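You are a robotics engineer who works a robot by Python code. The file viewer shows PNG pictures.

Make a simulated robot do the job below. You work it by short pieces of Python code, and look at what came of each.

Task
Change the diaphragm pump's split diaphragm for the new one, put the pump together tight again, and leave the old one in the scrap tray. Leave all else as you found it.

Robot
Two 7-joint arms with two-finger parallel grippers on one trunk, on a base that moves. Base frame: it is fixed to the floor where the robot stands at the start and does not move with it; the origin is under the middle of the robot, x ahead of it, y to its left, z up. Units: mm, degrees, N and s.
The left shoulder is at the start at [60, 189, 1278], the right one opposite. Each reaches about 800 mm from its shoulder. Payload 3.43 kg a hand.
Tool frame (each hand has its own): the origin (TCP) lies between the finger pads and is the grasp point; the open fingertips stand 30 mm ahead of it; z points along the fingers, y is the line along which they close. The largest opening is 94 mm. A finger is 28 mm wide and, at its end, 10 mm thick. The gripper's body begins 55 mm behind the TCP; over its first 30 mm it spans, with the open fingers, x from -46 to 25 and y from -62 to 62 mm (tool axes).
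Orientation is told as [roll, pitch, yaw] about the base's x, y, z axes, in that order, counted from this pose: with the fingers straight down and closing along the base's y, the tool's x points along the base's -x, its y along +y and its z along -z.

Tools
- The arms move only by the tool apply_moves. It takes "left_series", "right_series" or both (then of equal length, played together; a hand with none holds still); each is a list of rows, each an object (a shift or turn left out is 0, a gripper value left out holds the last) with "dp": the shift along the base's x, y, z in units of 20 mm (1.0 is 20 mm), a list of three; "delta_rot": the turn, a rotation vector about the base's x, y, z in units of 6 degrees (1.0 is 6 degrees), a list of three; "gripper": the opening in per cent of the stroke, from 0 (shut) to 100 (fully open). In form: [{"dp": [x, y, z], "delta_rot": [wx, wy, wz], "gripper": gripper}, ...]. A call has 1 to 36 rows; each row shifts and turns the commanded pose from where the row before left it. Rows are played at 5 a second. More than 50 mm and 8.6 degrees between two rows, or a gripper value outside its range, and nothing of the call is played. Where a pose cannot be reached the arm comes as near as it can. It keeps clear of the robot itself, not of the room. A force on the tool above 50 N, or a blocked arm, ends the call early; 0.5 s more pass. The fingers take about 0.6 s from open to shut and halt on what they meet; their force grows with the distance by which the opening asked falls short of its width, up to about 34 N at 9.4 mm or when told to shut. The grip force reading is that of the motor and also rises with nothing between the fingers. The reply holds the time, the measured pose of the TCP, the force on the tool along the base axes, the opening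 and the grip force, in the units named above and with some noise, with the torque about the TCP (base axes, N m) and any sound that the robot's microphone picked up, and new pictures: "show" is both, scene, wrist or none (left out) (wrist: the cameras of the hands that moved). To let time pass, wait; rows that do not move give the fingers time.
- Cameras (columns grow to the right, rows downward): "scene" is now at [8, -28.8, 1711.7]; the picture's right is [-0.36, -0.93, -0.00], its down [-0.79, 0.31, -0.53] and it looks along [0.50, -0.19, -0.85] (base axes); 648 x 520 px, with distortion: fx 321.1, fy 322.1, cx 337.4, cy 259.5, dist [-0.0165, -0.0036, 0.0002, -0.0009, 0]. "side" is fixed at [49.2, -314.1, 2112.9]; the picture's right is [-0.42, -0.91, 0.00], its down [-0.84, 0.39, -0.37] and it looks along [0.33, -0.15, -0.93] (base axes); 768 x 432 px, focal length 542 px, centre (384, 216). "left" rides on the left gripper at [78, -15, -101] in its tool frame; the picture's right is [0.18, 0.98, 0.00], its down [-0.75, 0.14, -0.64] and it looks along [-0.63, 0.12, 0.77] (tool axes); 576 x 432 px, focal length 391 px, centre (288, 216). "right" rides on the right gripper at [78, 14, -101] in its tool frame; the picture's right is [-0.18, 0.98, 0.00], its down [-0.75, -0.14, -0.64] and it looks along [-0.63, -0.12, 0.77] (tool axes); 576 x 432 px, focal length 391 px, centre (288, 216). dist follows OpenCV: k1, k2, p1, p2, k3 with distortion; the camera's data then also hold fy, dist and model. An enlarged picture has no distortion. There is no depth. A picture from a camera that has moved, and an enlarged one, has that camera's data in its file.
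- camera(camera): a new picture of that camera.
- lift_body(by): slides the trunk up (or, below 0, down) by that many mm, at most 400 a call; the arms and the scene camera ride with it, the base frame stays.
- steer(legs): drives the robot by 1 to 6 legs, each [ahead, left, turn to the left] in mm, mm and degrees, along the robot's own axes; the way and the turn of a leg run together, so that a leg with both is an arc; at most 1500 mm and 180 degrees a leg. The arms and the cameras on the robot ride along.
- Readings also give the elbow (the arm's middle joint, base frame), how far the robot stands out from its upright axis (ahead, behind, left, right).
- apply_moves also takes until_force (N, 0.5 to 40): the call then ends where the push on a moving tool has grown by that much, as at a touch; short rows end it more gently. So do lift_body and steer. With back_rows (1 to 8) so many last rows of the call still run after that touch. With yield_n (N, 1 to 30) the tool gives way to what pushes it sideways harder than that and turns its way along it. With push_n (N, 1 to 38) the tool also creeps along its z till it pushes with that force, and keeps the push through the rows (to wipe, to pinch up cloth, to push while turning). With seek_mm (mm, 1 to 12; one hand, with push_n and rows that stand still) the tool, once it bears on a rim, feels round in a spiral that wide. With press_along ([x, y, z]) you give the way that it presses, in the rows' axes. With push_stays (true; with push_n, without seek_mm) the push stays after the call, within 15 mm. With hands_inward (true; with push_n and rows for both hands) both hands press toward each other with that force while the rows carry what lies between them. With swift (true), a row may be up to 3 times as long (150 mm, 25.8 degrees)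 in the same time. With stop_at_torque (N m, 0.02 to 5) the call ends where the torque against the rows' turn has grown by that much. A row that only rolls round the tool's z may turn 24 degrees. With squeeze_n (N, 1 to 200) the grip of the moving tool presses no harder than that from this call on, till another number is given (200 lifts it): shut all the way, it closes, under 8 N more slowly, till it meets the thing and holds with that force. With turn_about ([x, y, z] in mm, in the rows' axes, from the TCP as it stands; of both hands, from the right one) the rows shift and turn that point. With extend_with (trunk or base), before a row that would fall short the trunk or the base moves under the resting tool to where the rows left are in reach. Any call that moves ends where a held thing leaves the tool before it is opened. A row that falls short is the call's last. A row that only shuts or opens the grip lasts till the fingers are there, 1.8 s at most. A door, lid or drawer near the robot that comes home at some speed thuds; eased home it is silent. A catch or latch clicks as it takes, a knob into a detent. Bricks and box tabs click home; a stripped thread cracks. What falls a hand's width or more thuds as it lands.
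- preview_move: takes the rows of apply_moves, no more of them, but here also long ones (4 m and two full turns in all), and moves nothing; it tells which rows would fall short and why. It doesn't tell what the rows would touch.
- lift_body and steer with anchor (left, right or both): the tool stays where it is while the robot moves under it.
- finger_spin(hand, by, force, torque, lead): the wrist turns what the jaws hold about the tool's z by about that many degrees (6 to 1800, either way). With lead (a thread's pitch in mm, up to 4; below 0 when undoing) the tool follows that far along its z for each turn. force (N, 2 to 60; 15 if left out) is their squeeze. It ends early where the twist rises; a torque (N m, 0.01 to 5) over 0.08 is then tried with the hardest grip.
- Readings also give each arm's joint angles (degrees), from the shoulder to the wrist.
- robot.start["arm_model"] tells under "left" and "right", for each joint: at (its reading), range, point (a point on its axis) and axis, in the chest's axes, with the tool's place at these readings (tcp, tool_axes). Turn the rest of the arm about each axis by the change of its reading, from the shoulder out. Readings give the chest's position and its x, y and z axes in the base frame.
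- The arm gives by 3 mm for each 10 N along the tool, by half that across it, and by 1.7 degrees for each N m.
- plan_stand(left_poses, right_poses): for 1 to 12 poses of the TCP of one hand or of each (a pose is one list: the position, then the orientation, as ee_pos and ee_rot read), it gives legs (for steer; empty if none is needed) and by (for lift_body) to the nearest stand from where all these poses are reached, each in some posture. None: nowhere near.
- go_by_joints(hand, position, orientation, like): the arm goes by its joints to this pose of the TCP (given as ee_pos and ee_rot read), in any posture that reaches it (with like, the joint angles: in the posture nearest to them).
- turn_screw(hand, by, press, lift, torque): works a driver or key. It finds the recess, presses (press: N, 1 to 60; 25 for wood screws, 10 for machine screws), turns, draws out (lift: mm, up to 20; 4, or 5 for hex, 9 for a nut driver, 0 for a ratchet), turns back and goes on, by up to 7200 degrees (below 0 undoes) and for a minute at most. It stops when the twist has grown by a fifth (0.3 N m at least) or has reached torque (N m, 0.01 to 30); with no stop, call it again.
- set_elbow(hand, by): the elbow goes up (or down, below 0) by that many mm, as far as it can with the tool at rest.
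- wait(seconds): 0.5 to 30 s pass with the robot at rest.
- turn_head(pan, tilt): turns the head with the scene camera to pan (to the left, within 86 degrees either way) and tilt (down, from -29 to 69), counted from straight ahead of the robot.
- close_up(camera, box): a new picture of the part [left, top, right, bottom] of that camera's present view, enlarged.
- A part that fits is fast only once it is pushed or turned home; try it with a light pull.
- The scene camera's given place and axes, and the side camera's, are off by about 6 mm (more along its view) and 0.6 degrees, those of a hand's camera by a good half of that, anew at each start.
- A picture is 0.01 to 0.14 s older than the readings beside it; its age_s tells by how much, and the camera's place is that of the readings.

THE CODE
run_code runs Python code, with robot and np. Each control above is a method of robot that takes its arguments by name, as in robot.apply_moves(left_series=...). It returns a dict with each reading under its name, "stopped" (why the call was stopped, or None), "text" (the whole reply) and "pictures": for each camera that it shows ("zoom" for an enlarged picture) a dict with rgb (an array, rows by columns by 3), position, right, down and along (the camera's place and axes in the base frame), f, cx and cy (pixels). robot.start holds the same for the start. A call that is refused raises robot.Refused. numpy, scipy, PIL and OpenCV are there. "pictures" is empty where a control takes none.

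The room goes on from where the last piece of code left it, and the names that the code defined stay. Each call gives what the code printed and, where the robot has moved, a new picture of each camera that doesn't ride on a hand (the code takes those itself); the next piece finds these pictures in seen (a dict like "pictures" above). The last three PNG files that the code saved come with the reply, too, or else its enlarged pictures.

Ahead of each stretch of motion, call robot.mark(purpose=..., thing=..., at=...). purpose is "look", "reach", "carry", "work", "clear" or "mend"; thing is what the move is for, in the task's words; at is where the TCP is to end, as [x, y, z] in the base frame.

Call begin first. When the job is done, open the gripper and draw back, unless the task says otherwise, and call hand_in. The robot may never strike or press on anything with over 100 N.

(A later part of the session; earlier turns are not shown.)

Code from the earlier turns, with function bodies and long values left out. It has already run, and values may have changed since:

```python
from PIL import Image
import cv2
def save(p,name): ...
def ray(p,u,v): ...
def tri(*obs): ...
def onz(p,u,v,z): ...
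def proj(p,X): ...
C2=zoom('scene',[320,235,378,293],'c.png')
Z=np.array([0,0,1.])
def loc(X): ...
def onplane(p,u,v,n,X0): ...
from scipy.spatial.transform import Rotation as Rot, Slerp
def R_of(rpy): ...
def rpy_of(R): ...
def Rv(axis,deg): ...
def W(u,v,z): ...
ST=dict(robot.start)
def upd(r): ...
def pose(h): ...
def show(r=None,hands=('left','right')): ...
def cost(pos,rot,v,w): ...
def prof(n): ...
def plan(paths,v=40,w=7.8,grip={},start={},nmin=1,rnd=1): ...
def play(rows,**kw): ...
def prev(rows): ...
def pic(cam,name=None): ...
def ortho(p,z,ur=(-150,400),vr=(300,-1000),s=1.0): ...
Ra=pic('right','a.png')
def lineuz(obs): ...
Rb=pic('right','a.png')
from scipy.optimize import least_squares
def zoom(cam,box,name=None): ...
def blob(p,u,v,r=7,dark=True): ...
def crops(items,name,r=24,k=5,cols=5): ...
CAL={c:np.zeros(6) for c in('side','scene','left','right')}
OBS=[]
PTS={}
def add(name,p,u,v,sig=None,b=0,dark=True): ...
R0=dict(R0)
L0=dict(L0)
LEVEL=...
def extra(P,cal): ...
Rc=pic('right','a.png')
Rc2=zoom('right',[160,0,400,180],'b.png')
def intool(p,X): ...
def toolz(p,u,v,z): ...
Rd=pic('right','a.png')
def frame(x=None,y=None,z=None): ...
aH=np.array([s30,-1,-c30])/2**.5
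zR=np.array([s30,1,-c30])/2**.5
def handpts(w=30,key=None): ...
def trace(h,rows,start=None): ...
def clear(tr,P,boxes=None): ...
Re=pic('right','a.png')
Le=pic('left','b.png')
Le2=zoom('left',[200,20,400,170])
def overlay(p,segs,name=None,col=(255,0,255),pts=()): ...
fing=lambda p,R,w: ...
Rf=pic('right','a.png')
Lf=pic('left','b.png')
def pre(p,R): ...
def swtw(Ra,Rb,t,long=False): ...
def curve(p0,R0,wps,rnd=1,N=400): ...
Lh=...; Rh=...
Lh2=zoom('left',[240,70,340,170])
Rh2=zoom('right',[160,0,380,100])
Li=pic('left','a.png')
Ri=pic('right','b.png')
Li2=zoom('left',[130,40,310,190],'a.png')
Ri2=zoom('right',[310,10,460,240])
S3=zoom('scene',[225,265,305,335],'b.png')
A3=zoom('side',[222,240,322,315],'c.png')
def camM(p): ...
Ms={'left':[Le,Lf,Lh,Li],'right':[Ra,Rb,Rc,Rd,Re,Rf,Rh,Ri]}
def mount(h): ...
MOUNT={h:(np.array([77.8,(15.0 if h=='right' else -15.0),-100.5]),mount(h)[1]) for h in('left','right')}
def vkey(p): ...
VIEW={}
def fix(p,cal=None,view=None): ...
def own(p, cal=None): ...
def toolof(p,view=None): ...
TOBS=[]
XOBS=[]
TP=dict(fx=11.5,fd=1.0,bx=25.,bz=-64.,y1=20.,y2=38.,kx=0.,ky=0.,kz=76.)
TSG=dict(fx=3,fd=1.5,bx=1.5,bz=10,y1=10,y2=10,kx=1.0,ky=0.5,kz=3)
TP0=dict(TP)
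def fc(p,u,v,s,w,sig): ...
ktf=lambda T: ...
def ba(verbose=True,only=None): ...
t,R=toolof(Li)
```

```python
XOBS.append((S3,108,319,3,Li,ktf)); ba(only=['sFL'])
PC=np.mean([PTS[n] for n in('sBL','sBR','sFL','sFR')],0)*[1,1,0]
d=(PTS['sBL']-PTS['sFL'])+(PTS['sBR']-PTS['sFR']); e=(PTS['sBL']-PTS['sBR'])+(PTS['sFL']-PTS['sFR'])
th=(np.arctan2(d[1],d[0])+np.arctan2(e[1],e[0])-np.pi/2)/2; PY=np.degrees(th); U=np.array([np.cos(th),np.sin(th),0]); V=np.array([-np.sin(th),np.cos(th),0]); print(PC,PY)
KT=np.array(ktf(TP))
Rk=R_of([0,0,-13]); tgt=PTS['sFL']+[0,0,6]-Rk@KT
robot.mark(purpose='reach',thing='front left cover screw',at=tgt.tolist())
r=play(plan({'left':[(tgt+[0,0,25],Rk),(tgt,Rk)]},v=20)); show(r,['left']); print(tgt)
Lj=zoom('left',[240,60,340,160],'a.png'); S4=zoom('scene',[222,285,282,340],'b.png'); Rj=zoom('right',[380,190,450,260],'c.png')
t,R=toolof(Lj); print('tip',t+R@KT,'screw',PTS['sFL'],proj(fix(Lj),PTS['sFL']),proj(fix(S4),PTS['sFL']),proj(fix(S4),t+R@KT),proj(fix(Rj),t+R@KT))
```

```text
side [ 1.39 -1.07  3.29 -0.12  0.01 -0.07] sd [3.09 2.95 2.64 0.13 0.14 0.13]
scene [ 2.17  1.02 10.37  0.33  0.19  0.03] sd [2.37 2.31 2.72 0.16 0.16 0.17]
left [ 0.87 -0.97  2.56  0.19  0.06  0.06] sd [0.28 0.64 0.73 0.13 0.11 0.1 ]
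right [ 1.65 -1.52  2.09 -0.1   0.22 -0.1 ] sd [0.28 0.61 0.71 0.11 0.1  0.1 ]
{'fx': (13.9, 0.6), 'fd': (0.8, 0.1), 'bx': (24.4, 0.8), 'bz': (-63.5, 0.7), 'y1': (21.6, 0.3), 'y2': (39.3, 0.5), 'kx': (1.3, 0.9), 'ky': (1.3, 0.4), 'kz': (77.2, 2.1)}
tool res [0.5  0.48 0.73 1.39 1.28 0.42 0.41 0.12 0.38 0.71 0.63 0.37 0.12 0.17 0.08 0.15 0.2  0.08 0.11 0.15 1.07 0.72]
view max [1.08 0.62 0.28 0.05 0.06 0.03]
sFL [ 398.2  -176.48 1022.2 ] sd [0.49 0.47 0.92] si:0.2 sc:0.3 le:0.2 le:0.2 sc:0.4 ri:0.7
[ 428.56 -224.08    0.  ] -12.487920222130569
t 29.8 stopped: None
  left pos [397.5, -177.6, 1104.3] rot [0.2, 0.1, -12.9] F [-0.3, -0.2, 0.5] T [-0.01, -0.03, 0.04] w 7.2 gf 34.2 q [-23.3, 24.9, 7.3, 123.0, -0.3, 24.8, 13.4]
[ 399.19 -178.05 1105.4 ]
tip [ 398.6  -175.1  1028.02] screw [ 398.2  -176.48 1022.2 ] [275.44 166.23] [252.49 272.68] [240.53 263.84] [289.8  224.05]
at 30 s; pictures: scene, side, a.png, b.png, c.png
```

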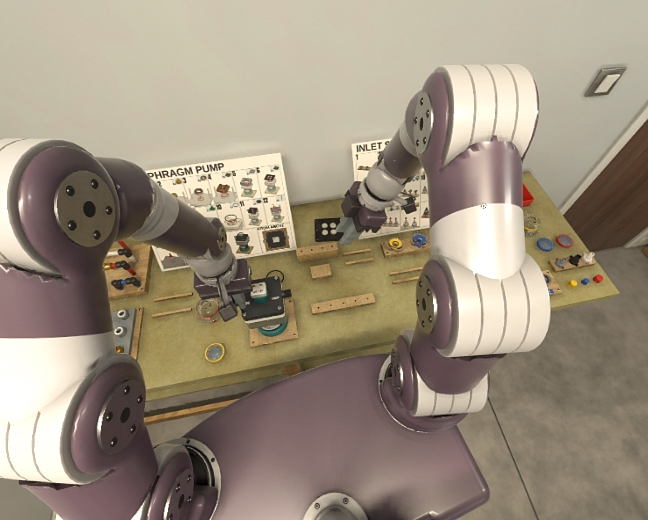

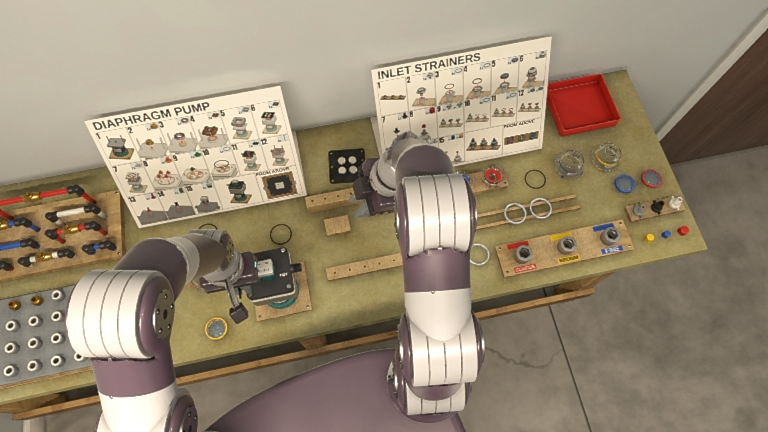

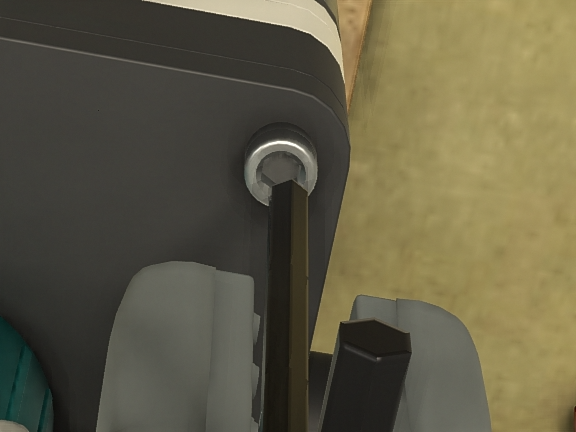

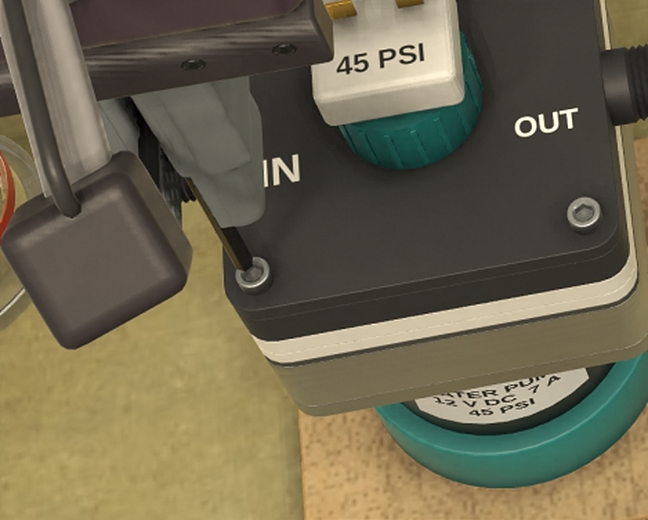

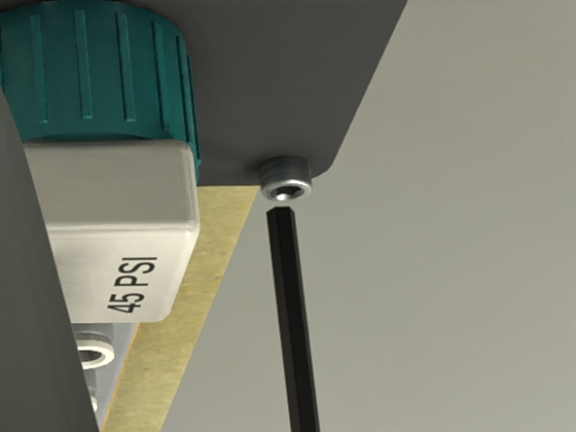

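```python
add('sFL',Lj,281,174.5,1.5);add('sFL',Rj,286.5,191,1.5);add('sFL',S4,253,275,2);add('sFR',S4,584,213.5,2)
XOBS+=[(Rj,280,210,1.5,Lj,ktf),(S4,246,265,3,Lj,ktf)]
ba(only=['sFL','sFR','sBL','sBR']); KT=np.array(ktf(TP))
t,R=toolof(Lj); print('tip-screw',t+R@KT-PTS['sFL'],'tool',t,pose('left')[0])
```

```text
side [ 1.11 -1.13  2.94 -0.11  0.02 -0.07] sd [3.06 2.94 2.62 0.13 0.14 0.13]
scene [ 1.74  0.84 10.6   0.33  0.2   0.04] sd [2.29 2.27 2.52 0.16 0.15 0.16]
left [ 0.89 -0.97  2.37  0.2   0.05  0.04] sd [0.27 0.61 0.71 0.12 0.11 0.1 ]
right [ 1.62 -1.55  1.9  -0.12  0.23 -0.09] sd [0.28 0.58 0.69 0.1  0.09 0.1 ]
{'fx': (13.9, 0.6), 'fd': (0.8, 0.1), 'bx': (24.5, 0.8), 'bz': (-63.6, 0.6), 'y1': (21.6, 0.3), 'y2': (39.3, 0.5), 'kx': (0.2, 0.5), 'ky': (1.5, 0.3), 'kz': (79.4, 1.1)}
tool res [0.48 0.36 0.77 1.41 1.41 0.47 0.44 0.13 0.45 0.63 0.61 0.33 0.09 0.14 0.09 0.2  0.19 0.06 0.11 0.14 1.52 0.78 0.66 0.61]
view max [1.1  0.83 0.35 0.06 0.06 0.03]
sBL [ 475.97 -193.71 1022.49] sd [0.66 0.61 0.9 ] si:0.4 sc:0.4 ri:0.3
sBR [ 458.94 -271.78 1022.52] sd [0.57 0.55 0.9 ] si:0.7 sc:0.2 le:0.2 sc:0.2
sFL [ 398.22 -176.39 1022.54] sd [0.44 0.4  0.88] si:0.1 sc:0.2 le:0.2 le:0.2 sc:0.2 ri:0.8 le:0.8 ri:0.5 sc:0.5
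sFR [ 381.13 -254.21 1022.46] sd [0.45 0.46 0.88] si:0.5 sc:0.2 le:0.3 sc:0.6 ri:0.4 sc:0.3
tip-screw [1.09 0.83 2.88] tool [ 399.3  -177.34 1104.8 ] [ 397.5 -177.6 1104.3]
at 30 s; pictures: none, as the robot has not moved
```

```python
robot.mark(purpose='work',thing='front left cover screw',at=(pose('left')[0]+[-1.1,-0.8,2]).tolist())
r=upd(robot.apply_moves(left_series=[{'dp':[-1.1/20,-0.8/20,2/20]}]))
HOV_FL=pose('left')
r=upd(robot.turn_screw(hand='left',by=-1080,press=10,lift=5)); print(r['text'])
Lj=zoom('left',[240,60,340,160],'a.png'); Rj=zoom('right',[380,190,450,260],'c.png')
```

```text
t: 80.4
left_ee_pos: [390.2, -185.9, 1093.4]
left_ee_rot: [0.0, -1.0, 39.6]
left_force: [0.6, -0.3, -0.6]
left_wrist_torque: [-0.03, -0.01, -0.03]
left_width: 7.2
left_finger_force: 34.1
left_joint angles: [-25.9, 16.5, 24.5, 114.3, -2.2, 24.2, 70.2]
left_elbow: [258.5, -118.5, 1529.4]
right_ee_pos: [441.1, -453.7, 1141.7]
right_ee_rot: [-6.7, -23.1, 83.5]
right_force: [-1.1, 0.2, -0.7]
right_wrist_torque: [-0.01, 0.01, 0.03]
right_width: 22.5
right_finger_force: 0.1
right_joint angles: [17.7, 8.1, 35.1, 101.6, 38.6, 40.7, -133.5]
right_elbow: [232.0, -467.4, 1528.6]
trunk travel left (down, up): [-854.0, 136.0]
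robot x, y, heading: [36.4, -219.9, -2.7]
stands out: [456.0, 243.0, 276.0, 353.0]
chest position: [37.7, -219.9, 1281.4]
chest axes: [[0.9989, -0.047, -0.0014], [0.047, 0.9989, 0.0004], [0.0013, -0.0004, 1.0]]
head pan, tilt: [-21.1, 57.7]
turned: -292.0
stopped: the bit has found no recess
at 80 s; pictures: scene, side, a.png, c.png
```

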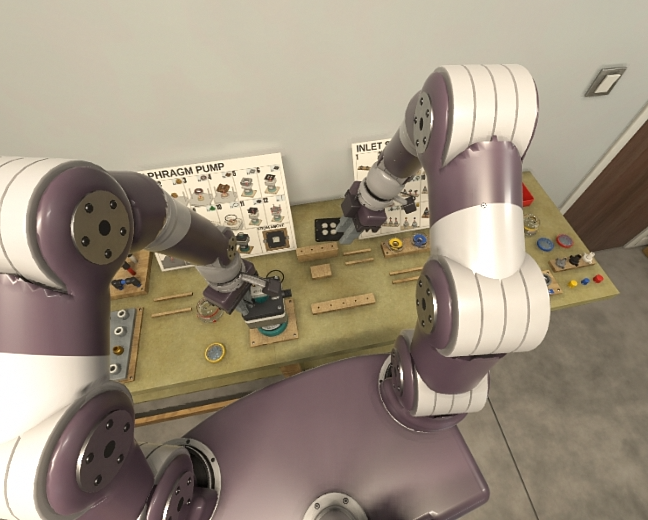

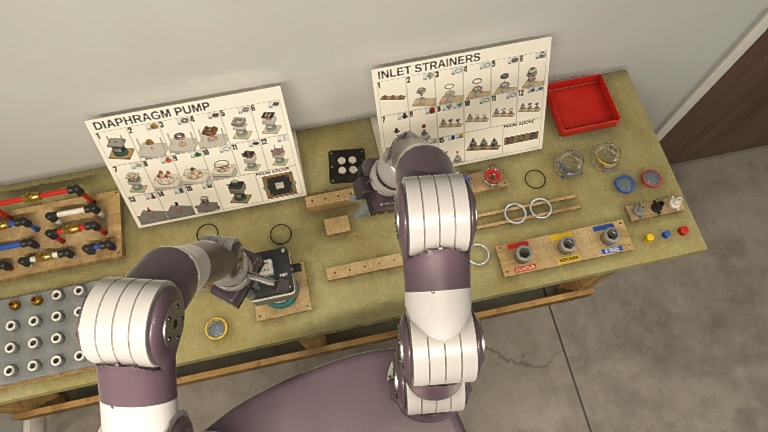

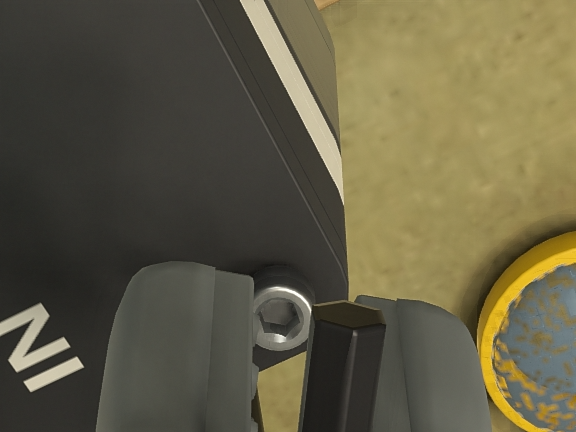

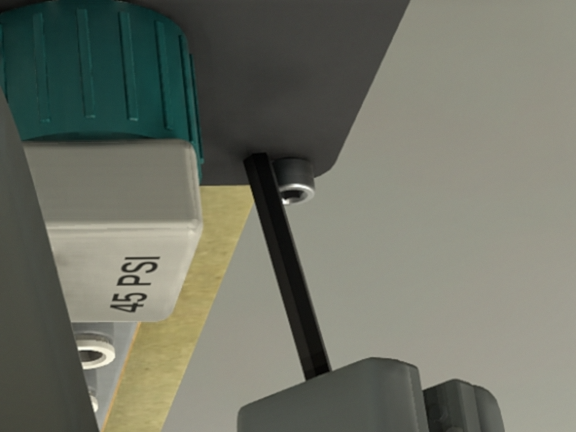

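```python
Lk=pic('left','a.png'); Rk1=zoom('right',[350,170,490,300],'b.png'); S5=zoom('scene',[200,260,300,340],'c.png')
```

```text
at 80 s; pictures: a.png, b.png, c.png
```

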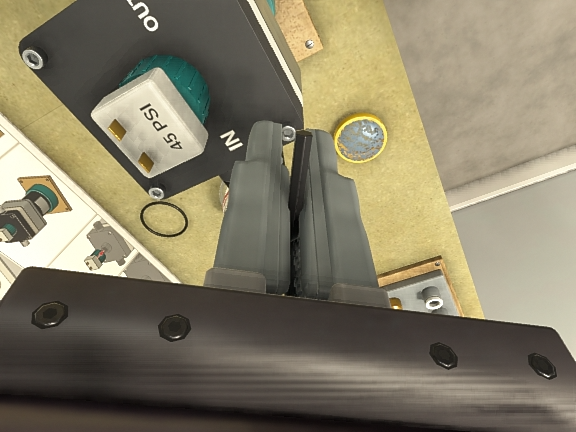

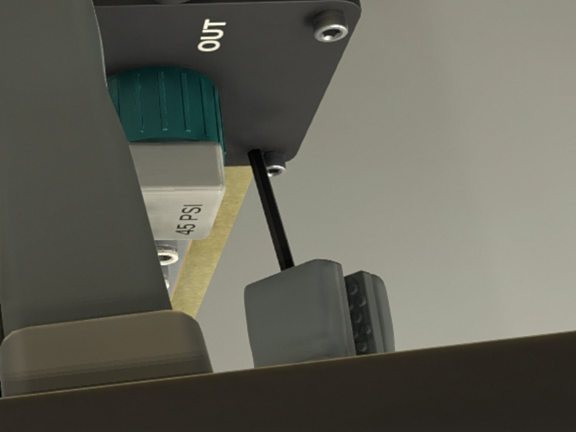

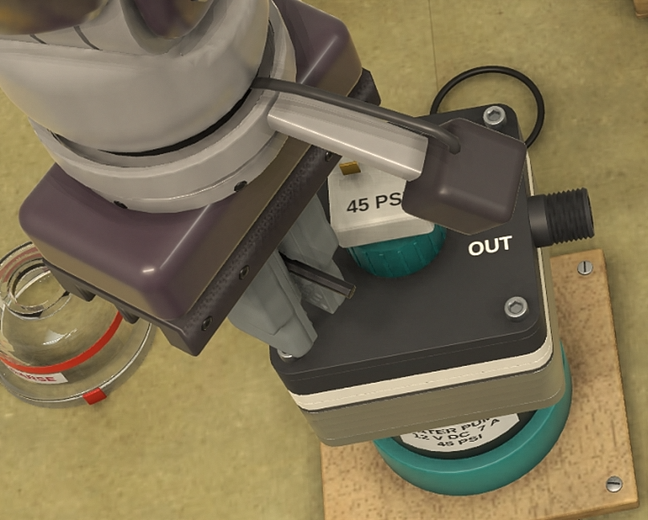

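```python
t,R=toolof(Lj); print(t,rpy_of(R),pose('left')[0])
def toy(p,u,v,y): return R.T@(onplane(fix(p),u,v,R[:,1],t+y*R[:,1])-t)
tip=toy(Rj,255,155,1.3); sh=toy(Rj,316,375,0.8); print(tip,sh,np.degrees(np.arctan2(*(tip-sh)[[0,2]])))
X,e=tri((fix(Lj),350,315),(fix(S5),351,291)); print('short tip',R.T@(X-t),e)
print('tip on cover',R.T@(onz(fix(Rj),255,155,1018)-t))
X,e=tri((fix(Lj),282,319),(fix(Rj),292,193)); print('screw',X,e,PTS['sFL'])
print('short tip before',toolz(Lh2,375,292,-12),toolz(Lh2,375,292,-14))
# raised pad start on the right finger
for u,v in [(246,222),(256,222),(258,232)]:
    q=own(Ri); print(onplane(q,u,v,np.array([0,1.,0]),[0,-(22.5/2-2),0]))
zoom('right',[200,110,340,310],'a.png');
```

```text
[ 389.94 -185.61 1094.12] [ 0.01 -1.03 39.7 ] [ 390.2 -185.9 1093.4]
[-16.83   1.3   80.06] [-10.2    0.8   37.89] -8.9321661171268
short tip [ 33.47  -2.04 -13.71] [0.7, 0.7]
tip on cover [-12.01  -4.54  76.34]
screw [ 397.73 -175.64 1023.16] [0.3, 0.3] [ 398.22 -176.39 1022.54]
short tip before [ 32.4   -0.07 -12.  ] [ 33.44  -0.4  -14.  ]
[ 4.35 -9.25 -9.78]
[-5.64 -9.25  1.54]
[-8.96 -9.25  0.13]
at 80 s; pictures: a.png
```

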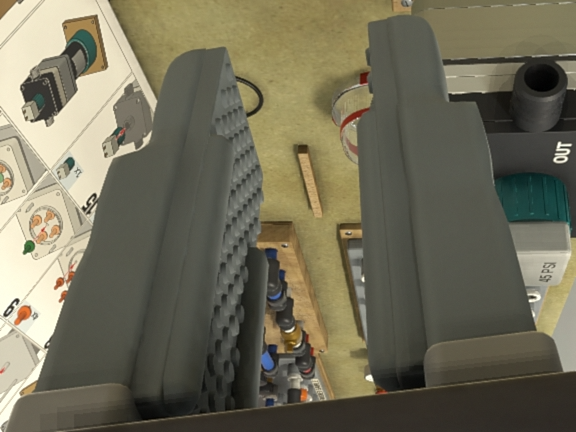

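```python
Rz=zoom('right',[200,110,340,310]); X1=np.array([1.,0,0])
for u,v in [(218,133),(222,140),(365,105),(360,115),(370,22),(225,48)]: print((u,v),onplane(own(Rz),u,v,X1,[13.9,0,0]))
for u,v in [(255,412),(262,420)]: print(onplane(own(Lj),u,v,X1,[13.9,0,0]))
Mh=Rv(Z,-2.7); aH2=Mh@aH; zR2=Mh@zR
RL2=frame(y=zR2,z=aH2); RR2=frame(x=aH2,z=zR2)
PL2=np.array([426,-250,1172.]); PR2=PL2+RL2@[-3,-21,62]; PR2pre=PR2-45*zR2
pl,Rl=pose('left')
rows=plan({'left':[(pl+[0,0,45],Rl),(pl+[10,-8,80],swtw(Rl,RL2,0.35)),(PL2,RL2)],'right':[(PR2pre,RR2)]},grip={'right':40},v=30)
print(len(rows['left_series']),PR2,PR2pre); pv=prev(rows)
tr=trace('right',rows['right_series']); tl=trace('left',rows['left_series'])
KL=[[-15,0,79],[-10,0,50],[35,0,-15]]
BOX={'pump':([-49,-49,850],[49,49,1018]),'ports':([-10,-72,997],[10,72,1017]),'switch':([-19,-19,1015],[19,19,1066])}
print(clear(tr,handpts(40)),clear(tl[3:],handpts(7,KL)))
print([round(min(np.linalg.norm((handpts(40)@a[1].T+a[0])[:,None]-(handpts(7,KL)@b[1].T+b[0])[None],axis=2).ravel())) for a,b in zip(tr,tl)])
```

```text
(218, 133) [ 13.9  -10.6    3.49]
(222, 140) [13.9  -9.82  1.5 ]
(365, 105) [13.9  10.75  4.84]
(360, 115) [13.9   9.95  2.44]
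(370, 22) [13.9  12.51 29.98]
(225, 48) [ 13.9  -11.98  29.35]
[13.9  -3.94  8.83]
[13.9  -3.41  7.87]
14 [ 440.31 -309.43 1148.39] [ 422.92 -340.46 1175.95]
right hand would fall short: row 13 (row 13: joint 2, 7 at its end (1 is at the shoulder); short by 7.0 mm and 2.0 degrees; another posture of the arm reaches the last pose; with extend_with the robot looks for a place from which the rows are in reach)
(np.float64(109.4), 14, 'switch', array([-14.,  30.,  30.])) (np.float64(20.6), 1, 'switch', array([-15.,   0.,  79.]))
[153, 151, 145, 146, 156, 159, 156, 145, 129, 111, 92, 72, 51, 38, 32]
at 80 s; pictures: scene, side, 098_zoom.png
```

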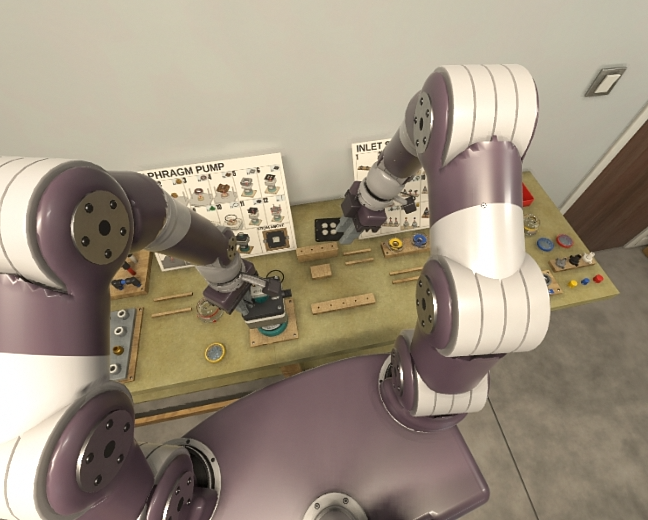

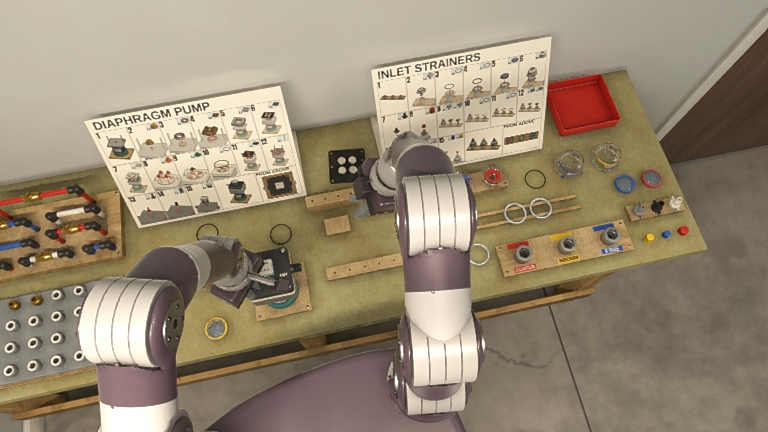

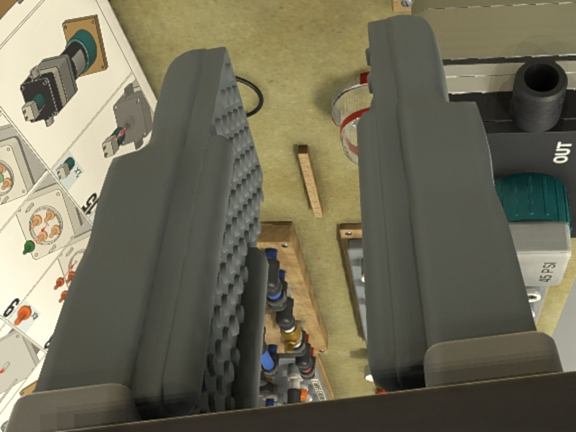

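```python
AM=robot.start['arm_model']
def fk(h,q):
    m=AM[h]; p=np.array(m['tcp'],float); R=np.array(m['tool_axes'],float).T
    for i in range(6,-1,-1):
        M=Rv(m['axis'][i],q[i]-m['at'][i]); c=np.array(m['point'][i]); p=c+M@(p-c); R=M@R
    Cx=np.array(ST['chest axes']).T
    return np.array(ST['chest position'])+Cx@p,Cx@R
def ik(h,p,R,q0=None,dz=0):
    q0=np.array(ST[h+'_joint angles'] if q0 is None else q0,float); rg=np.array(AM[h]['range'])
    def f(q):
        a,b=fk(h,q); m=np.minimum(q-rg[:,0],rg[:,1]-q)
        return np.r_[a+[0,0,dz]-p,np.degrees(Rot.from_matrix(b@R.T).as_rotvec())*4,0.05*np.maximum(0,20-m)]
    s=least_squares(f,q0,max_nfev=30); q=s.x
    return q,float(np.minimum(q-rg[:,0],rg[:,1]-q).min()),float(np.linalg.norm(s.fun[:6]))
print(fk('left',ST['left_joint angles'])[0],pose('left')[0])
res=[]
for be in (20,30,40):
  for ga in (35,45):
    for ps in (-30,-15,0,15):
      for P in ([450,-250,1150],[480,-290,1140],[470,-220,1165]):
        M=Rv(Z,ps)@Rv([0,1,0],-be); zr=M@[0,np.sin(np.radians(ga)),-np.cos(np.radians(ga))]; a=M@[0,-np.cos(np.radians(ga)),-np.sin(np.radians(ga))]
        RL=frame(y=zr,z=a);RR=frame(x=a,z=zr); P=np.array(P,float)
        qr,mr,er=ik('right',P+RL@[-3,-45,62],RR,[10,15,28,115,70,45,-160]); ql,ml,el=ik('left',P-10*a,RL,[-14,5,40,111,100,40,-95])
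        if er<1 and el<1: res.append((round(min(mr,ml),1),be,ga,ps,P.tolist(),qr.round(),ql.round()))
res.sort(key=lambda x:-x[0])
for x in res[:8]: print(*x)
```

```text
[ 389.99 -183.42 1094.41] [ 390.2 -185.9 1093.4]
7.1 20 35 15 [470.0, -220.0, 1165.0] [  -1.   17.   29.   96.   58.   48. -158.] [ -3.   0.  49. 108. 108.  47. -88.]
7.1 20 45 -15 [480.0, -290.0, 1140.0] [  13.   -8.   71.   86.   79.   46. -165.] [-12.  38.  -0. 115.  84.  45. -81.]
6.6 20 35 0 [480.0, -290.0, 1140.0] [  10.    1.   57.   86.   61.   45. -157.] [-11.   2.  68.  78.  92.  48. -74.]
6.3 30 35 15 [470.0, -220.0, 1165.0] [   0.   -4.   65.   76.   64.   49. -165.] [  -5.   -2.   51.  111.  121.   49. -106.]
4.9 20 45 -15 [470.0, -220.0, 1165.0] [  -0.  -10.   62.   98.   91.   40. -165.] [ -2.  35.  -6. 124.  74.  50. -81.]
4.8 20 45 0 [470.0, -220.0, 1165.0] [   3.   -1.   61.   84.   71.   50. -159.] [ -4.  14.  26. 115.  90.  42. -82.]
4.6 20 35 15 [450.0, -250.0, 1150.0] [   4.    7.   48.   88.   56.   50. -160.] [-10.  -1.  53. 109. 119.  46. -94.]
3.3 20 35 0 [450.0, -250.0, 1150.0] [   4.   -3.   52.   98.   69.   40. -160.] [ -5.   1.  56.  97.  93.  52. -83.]
at 80 s; pictures: none, as the robot has not moved
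```

```python
M=Rv([0,1,0],-20); ga=np.radians(37); zR2=M@[0,np.sin(ga),-np.cos(ga)]; aH2=M@[0,-np.cos(ga),-np.sin(ga)]
RL2=frame(y=zR2,z=aH2); RR2=frame(x=aH2,z=zR2)
PL2=np.array([475,-275,1140.]); PR2=PL2+RL2@[-3,-21,62]; PR2pre=PR2-30*zR2
pl,Rl=pose('left')
rows=plan({'left':[(pl+[0,0,45],Rl),(pl+[15,-8,70],swtw(Rl,RL2,0.35)),(PL2,RL2)],'right':[(PR2pre,RR2)]},grip={'right':40},v=30)
print(len(rows['left_series']),PR2,PR2pre); pv=prev(rows)
tr=trace('right',rows['right_series']); tl=trace('left',rows['left_series'])
print(clear(tr,handpts(40)),clear(tl[3:],handpts(7,KL)))
print([round(min(np.linalg.norm((handpts(40)@a[1].T+a[0])[:,None]-(handpts(7,KL)@b[1].T+b[0])[None],axis=2).ravel())) for a,b in zip(tr,tl)])
r2=plan({'left':[(PL2-25*aH2,RL2)],'right':[(PR2,RR2)]},start={'left':(PL2,RL2),'right':(PR2pre,RR2)})
pv2=prev({k:rows[k]+r2[k] for k in rows})
if 'every row' in pv2['text']:
    robot.mark(purpose='mend',thing='hex key',at=PL2.tolist())
    r=play(rows); show(r)
    Lm=zoom('left',[190,20,410,240],'a.png'); Rm=pic('right','b.png')
```

```text
14 [ 484.84 -337.15 1121.72] [ 476.65 -355.21 1144.24]
every row is in reach
(np.float64(96.1), 14, 'switch', array([-14.,  30.,  30.])) (np.float64(16.6), 1, 'switch', array([-15.,   0.,  79.]))
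[153, 152, 147, 150, 161, 159, 158, 155, 132, 107, 82, 59, 44, 31, 23]
every row is in reach
t 83.7 stopped: None
  left pos [475.8, -272.1, 1139.9] rot [-53.1, -19.7, 0.3] F [0.2, 0.1, 1.0] T [0.0, -0.01, 0.01] w 7.2 gf 33.9 q [-10.3, 3.6, 62.5, 83.7, 93.5, 47.2, -76.7]
  right pos [477.3, -355.9, 1143.6] rot [-24.3, -34.4, 104.4] F [-0.3, 0.1, -0.2] T [0.0, 0.03, -0.01] w 40.6 gf 0.1 q [8.7, 6.3, 46.3, 95.1, 66.7, 44.4, -162.9]
at 84 s; pictures: scene, side, a.png, b.png
```

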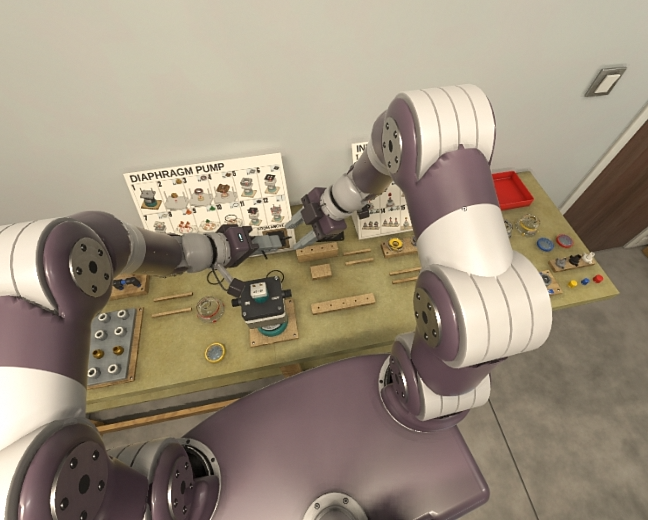

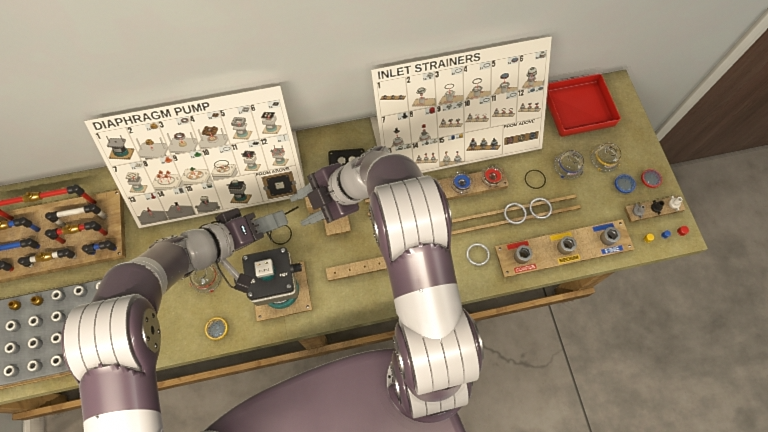

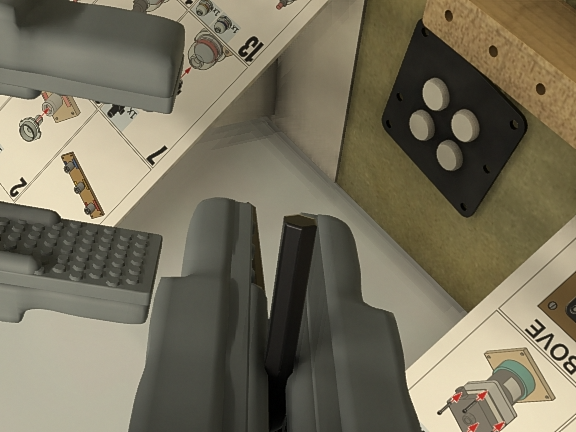

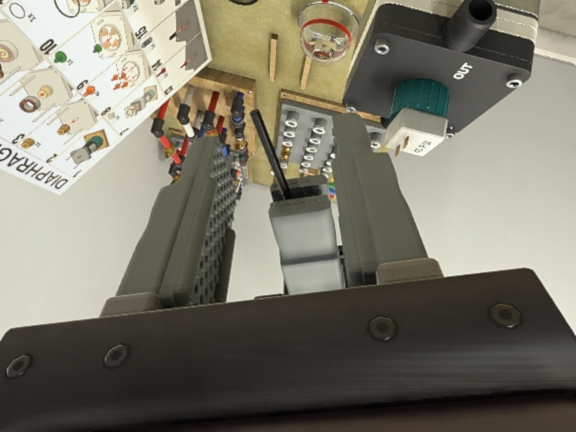

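```python
tl_,Rl_=toolof(Lm); tr_,Rr_=toolof(Rm)
X,e=tri((fix(Lm),247,208),(fix(Rm),255,111)); print('tip in left',Rl_.T@(X-tl_),e,'in right',Rr_.T@(X-tr_))
for y in (-3,0):
  for q in [(255,111),(288,197)]: print(y,Rl_.T@(onplane(fix(Rm),*q,Rl_[:,1],tl_+y*Rl_[:,1])-tl_))
print('right tcp in left',Rl_.T@(tr_-tl_), np.degrees(Rot.from_matrix(frame(x=Rl_[:,2],z=Rl_[:,1])@Rr_.T).as_rotvec()))
print('short tip',toolz(Lm,300,221,-13))
S6=zoom('side',[235,185,325,255],'a.png')
```

```text
tip in left [-10.67  -2.13  76.49] [0.5, 0.5] in right [12.44 -7.96 49.06]
-3 [-10.96  -3.    76.61]
-3 [-5.88 -3.   31.9 ]
0 [-11.5   -0.    75.27]
0 [-6.32  0.   29.64]
right tcp in left [ -2.3  -51.12  64.04] [-0.2   0.28  0.47]
short tip [ 34.95  -2.51 -13.  ]
at 84 s; pictures: a.png
```

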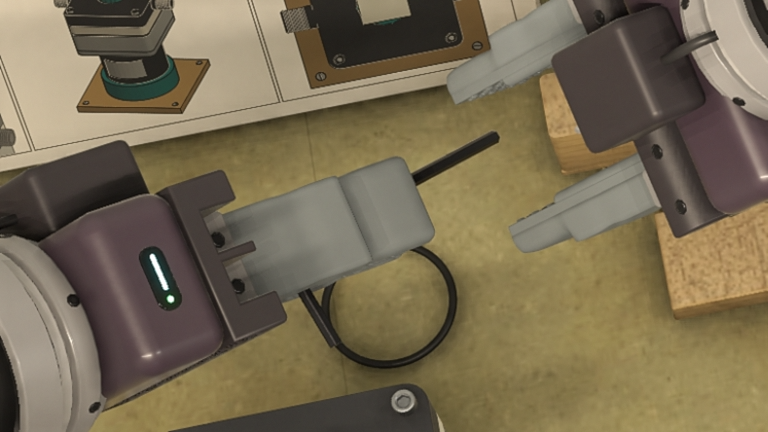

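```python
pr,Rr=pose('right')
d=Rl_@(np.array([-0.5,-21,59])-Rl_.T@(tr_-tl_))
robot.mark(purpose='mend',thing='hex key',at=(pr+d).tolist())
r=play(plan({'right':[(pr+d,frame(x=Rl_[:,2],z=Rl_[:,1])@Rr_.T@Rr)]},v=15,grip={'right':30}))
r=upd(robot.apply_moves(right_series=[{'gripper':0}],squeeze_n=200)); show(r)
Rn0=pic('right','a.png')
```

```text
t 86.1 stopped: None
  left pos [475.8, -272.3, 1139.8] rot [-53.1, -19.6, 0.3] F [-0.5, 0.5, -1.0] T [-0.05, -0.01, 0.02] w 7.2 gf 34.1 q [-10.3, 3.6, 62.5, 83.7, 93.5, 47.2, -76.6]
  right pos [481.0, -334.6, 1123.5] rot [-24.3, -34.5, 104.7] F [0.4, 0.9, -0.2] T [0.03, 0.06, -0.07] w 3.3 gf 33.8 q [5.1, 8.6, 48.9, 92.6, 71.1, 42.0, -165.3]
at 86 s; pictures: scene, side, a.png
```

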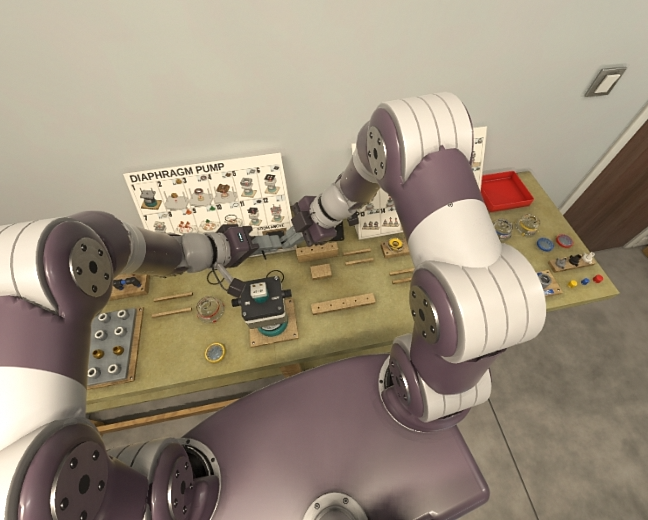

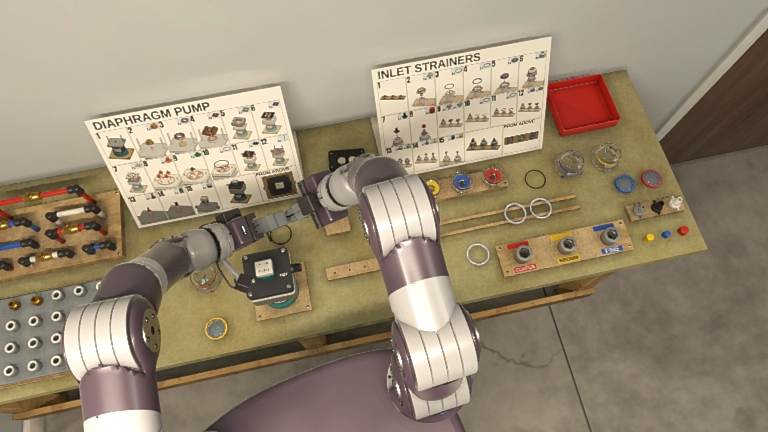

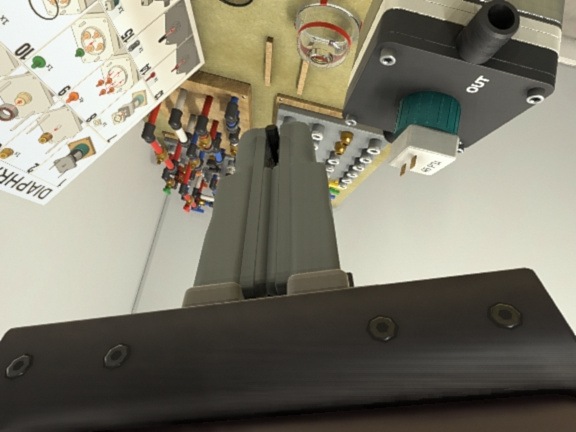

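```python
pl,Rl=pose('left'); tgt=pl+Rl@[8,0,-24.5]
robot.mark(purpose='mend',thing='hex key',at=tgt.tolist())
r=upd(robot.apply_moves(left_series=[{'gripper':18}]))
r=play(plan({'left':[(tgt,Rl)]},v=12)); show(r)
Ln=zoom('left',[200,50,400,200],'a.png'); S7=zoom('side',[240,190,320,250],'b.png'); Rn=zoom('right',[200,90,340,200],'c.png')
```

```text
t 87.9 stopped: None
  left pos [463.1, -254.9, 1151.5] rot [-53.1, -19.6, 0.3] F [0.5, 0.2, -0.5] T [-0.01, -0.05, 0.0] w 16.9 gf 0.1 q [-7.4, -1.0, 62.8, 88.2, 91.1, 48.6, -76.8]
  right pos [480.9, -334.5, 1123.5] rot [-24.3, -34.3, 104.9] F [-0.1, -0.6, 0.2] T [-0.03, 0.02, -0.01] w 3.3 gf 34.1 q [5.1, 8.6, 48.9, 92.6, 71.1, 42.0, -165.4]
at 88 s; pictures: scene, side, a.png, b.png, c.png
```

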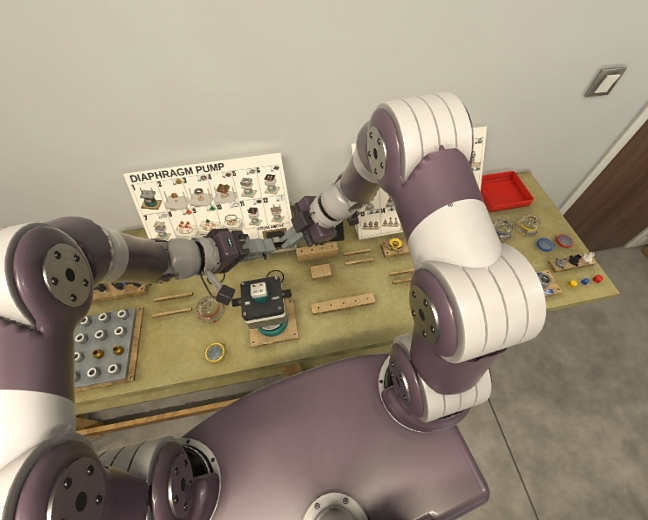

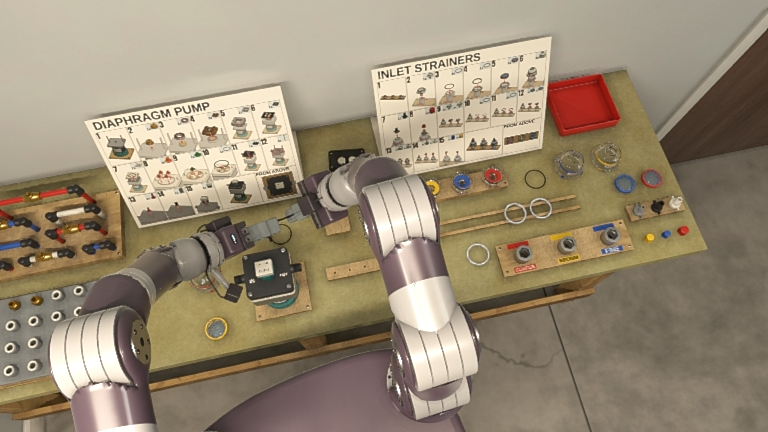

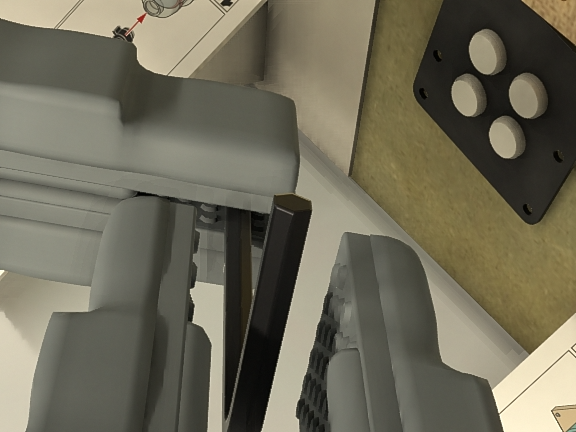

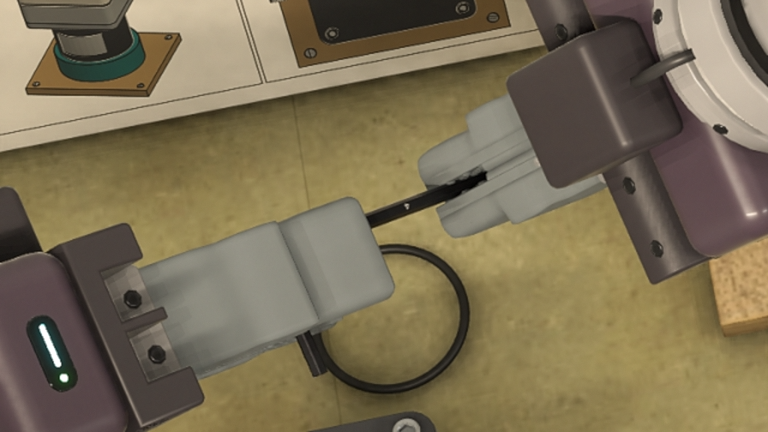

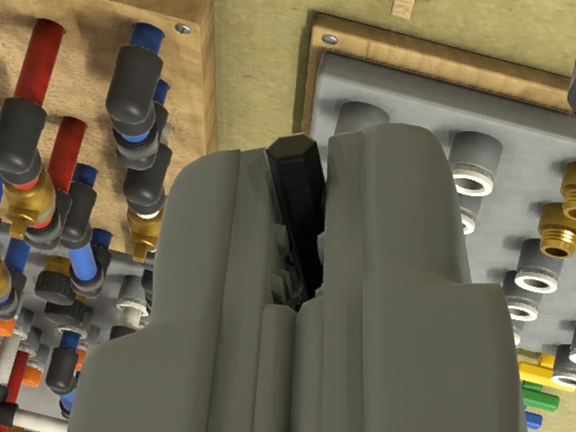

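```python
print('short tip',onplane(own(Ln),293,203,X1,[26,0,0]))
tl_,Rl_=toolof(Ln); tr_,Rr_=toolof(Rn)
X,e=tri((fix(Ln),293,203),(fix(S7),319,374)); print(Rl_.T@(X-tl_),e)
print('right tcp in left',Rl_.T@(tr_-tl_), np.degrees(Rot.from_matrix(frame(x=Rl_[:,2],z=Rl_[:,1])@Rr_.T).as_rotvec())@Rl_)
print('long arm',[onplane(own(Ln),u,v,X1,[-8.5,0,0]) for u,v in [(238,215),(234,330)]])
r=upd(robot.apply_moves(left_series=[{'gripper':0}],squeeze_n=200)); show(r)
Lo=zoom('left',[200,50,400,200],'a.png')
```

```text
short tip [26.   -0.19 10.18]
[26.44 -0.3   8.5 ] [0.3, 0.3]
right tcp in left [ -8.08 -21.44  82.36] [-0.03  0.16 -0.27]
long arm [array([-8.5 , -0.52, 75.09]), array([-8.5 , -0.76, 39.26])]
t 88.5 stopped: None
  left pos [461.4, -253.5, 1151.0] rot [-53.3, -19.5, 0.4] F [1.1, -0.9, 0.9] T [-0.1, -0.02, 0.0] w 3.5 gf 33.8 q [-7.3, -1.0, 62.9, 88.3, 91.1, 48.8, -76.9]
  right pos [480.7, -334.4, 1123.5] rot [-24.5, -34.4, 105.0] F [-0.8, 1.0, 0.7] T [0.1, -0.03, 0.03] w 3.3 gf 34.6 q [5.1, 8.6, 48.9, 92.6, 71.2, 42.2, -165.6]
at 89 s; pictures: scene, side, a.png
```

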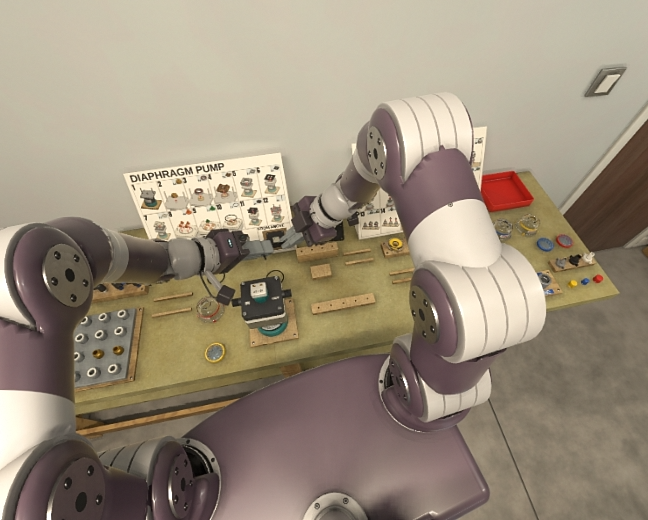

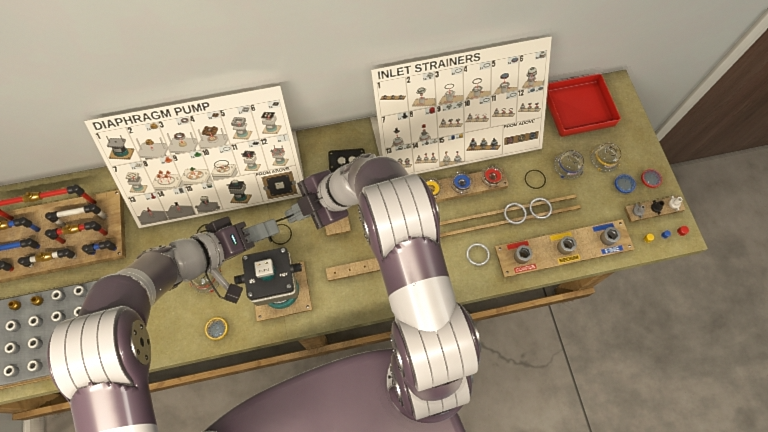

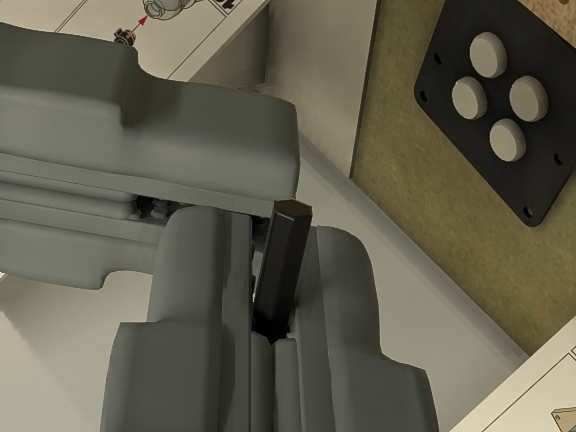

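```python
def rect(p,X,r=6,k=20):
    q=fix(p); xs=np.arange(-r,r,1/k); P=np.array(X)+xs[None,:,None]*np.array([1,0,0])-xs[:,None,None]*np.array([0,1,0])-np.array(q['position'])
    zz=P@q['along']; mx=q['cx']+q['f']*(P@q['right'])/zz; my=q['cy']+q.get('fy',q['f'])*(P@q['down'])/zz
    return cv2.remap(p['rgb'],mx.astype('f4'),my.astype('f4'),cv2.INTER_CUBIC)
def tiles(ims,name,cols=4,labs=None):
    ims=[i.copy() for i in ims]
    for i,l in zip(ims,labs or []): cv2.putText(i,l,(2,14),0,0.5,(0,255,255),1)
    while len(ims)%cols: ims.append(np.zeros_like(ims[0]))
    Image.fromarray(np.vstack([np.hstack(ims[i:i+cols]) for i in range(0,len(ims),cols)])).save(name)
sd=seen['side']; sd=dict(sd); sd['cam']='side'
ZS={}
for n in ('sFL','sFR','sBL','sBR'):
    c=proj(fix(sd),PTS[n]); ZS[n]=zoom('side',[int(c[0])-36,int(c[1])-20,int(c[0])+36,int(c[1])+20])
L=[(Li2,'sFL'),(Li2,'sFR'),(Rh2,'sBL'),(Li2,'sBR')]+[(C2,n) for n in('sFL','sFR','sBL','sBR')]+[(ZS[n],n) for n in('sFL','sFR','sBL','sBR')]
tiles([rect(p,PTS[n]) for p,n in L],'a.png',labs=[n for p,n in L])
```

```text
at 89 s; pictures: a.png
```

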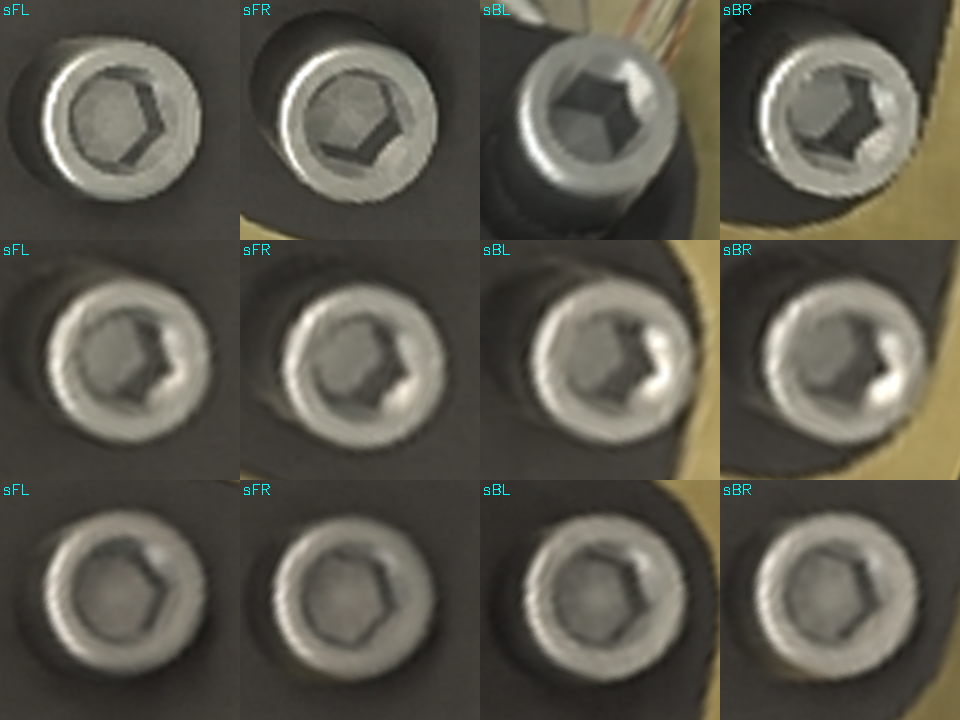

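```python
KT=np.array([-8.3,0,101.]); KL=[KT.tolist(),[-8.3,0,70],[26,0,9]]
def fakepic(h,p,R):
    t,M=MOUNT[h]; M2=R@M; return dict(cam=h,position=p+R@t,right=M2[:,0],down=M2[:,1],along=M2[:,2],f=391,cx=288,cy=216)
pr,Rr=pose('right'); pl,Rl=pose('left')
Rs=Rv(Z,-20)@Rr; Ps=np.array([420,-440,1115.])
print([proj(fakepic('right',Ps,Rs),PTS[n]) for n in('sFL','sFR','sBL','sBR')], ik('right',Ps,Rs))
Rk=R_of([0,0,PY]); tgt=PTS['sBR']+[0,0,6]-Rk@KT
rows=plan({'right':[(pr-32*Rr[:,2]+[0,-8,-8],Rr),(Ps,Rs)],'left':[(pl+[0,8,10],Rl),(tgt+[0,0,45],swtw(Rl,Rk,0.92)),(tgt,Rk)]},v=30)
print(len(rows['left_series']),tgt); pv=prev(rows)
tr=trace('right',rows['right_series']); tl=trace('left',rows['left_series'])
print(clear(tr,handpts(24)),clear(tl[:-3],handpts(4,KL)))
print([round(min(np.linalg.norm((handpts(24)@a[1].T+a[0])[:,None]-(handpts(4,KL)@b[1].T+b[0])[None],axis=2).ravel())) for a,b in zip(tr,tl)])
```

```text
[array([463.56, 195.85]), array([480.91, 164.06]), array([375.84, 183.02]), array([370.33, 150.62])] (array([  25.7 ,  -12.59,   69.48,   96.3 ,   74.19,   41.52, -170.21]), 1.7938472898132716, 0.03086747001885809)
11 [ 450.84 -269.98 1129.52]
every row is in reach
(np.float64(71.9), 0, 'switch', array([-14.,  22.,  30.])) (np.float64(42.8), 8, 'switch', array([ -8.3,   0. , 101. ]))
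[23, 22, 27, 36, 48, 63, 79, 94, 95, 101, 108, 112]
at 89 s; pictures: scene, side
```

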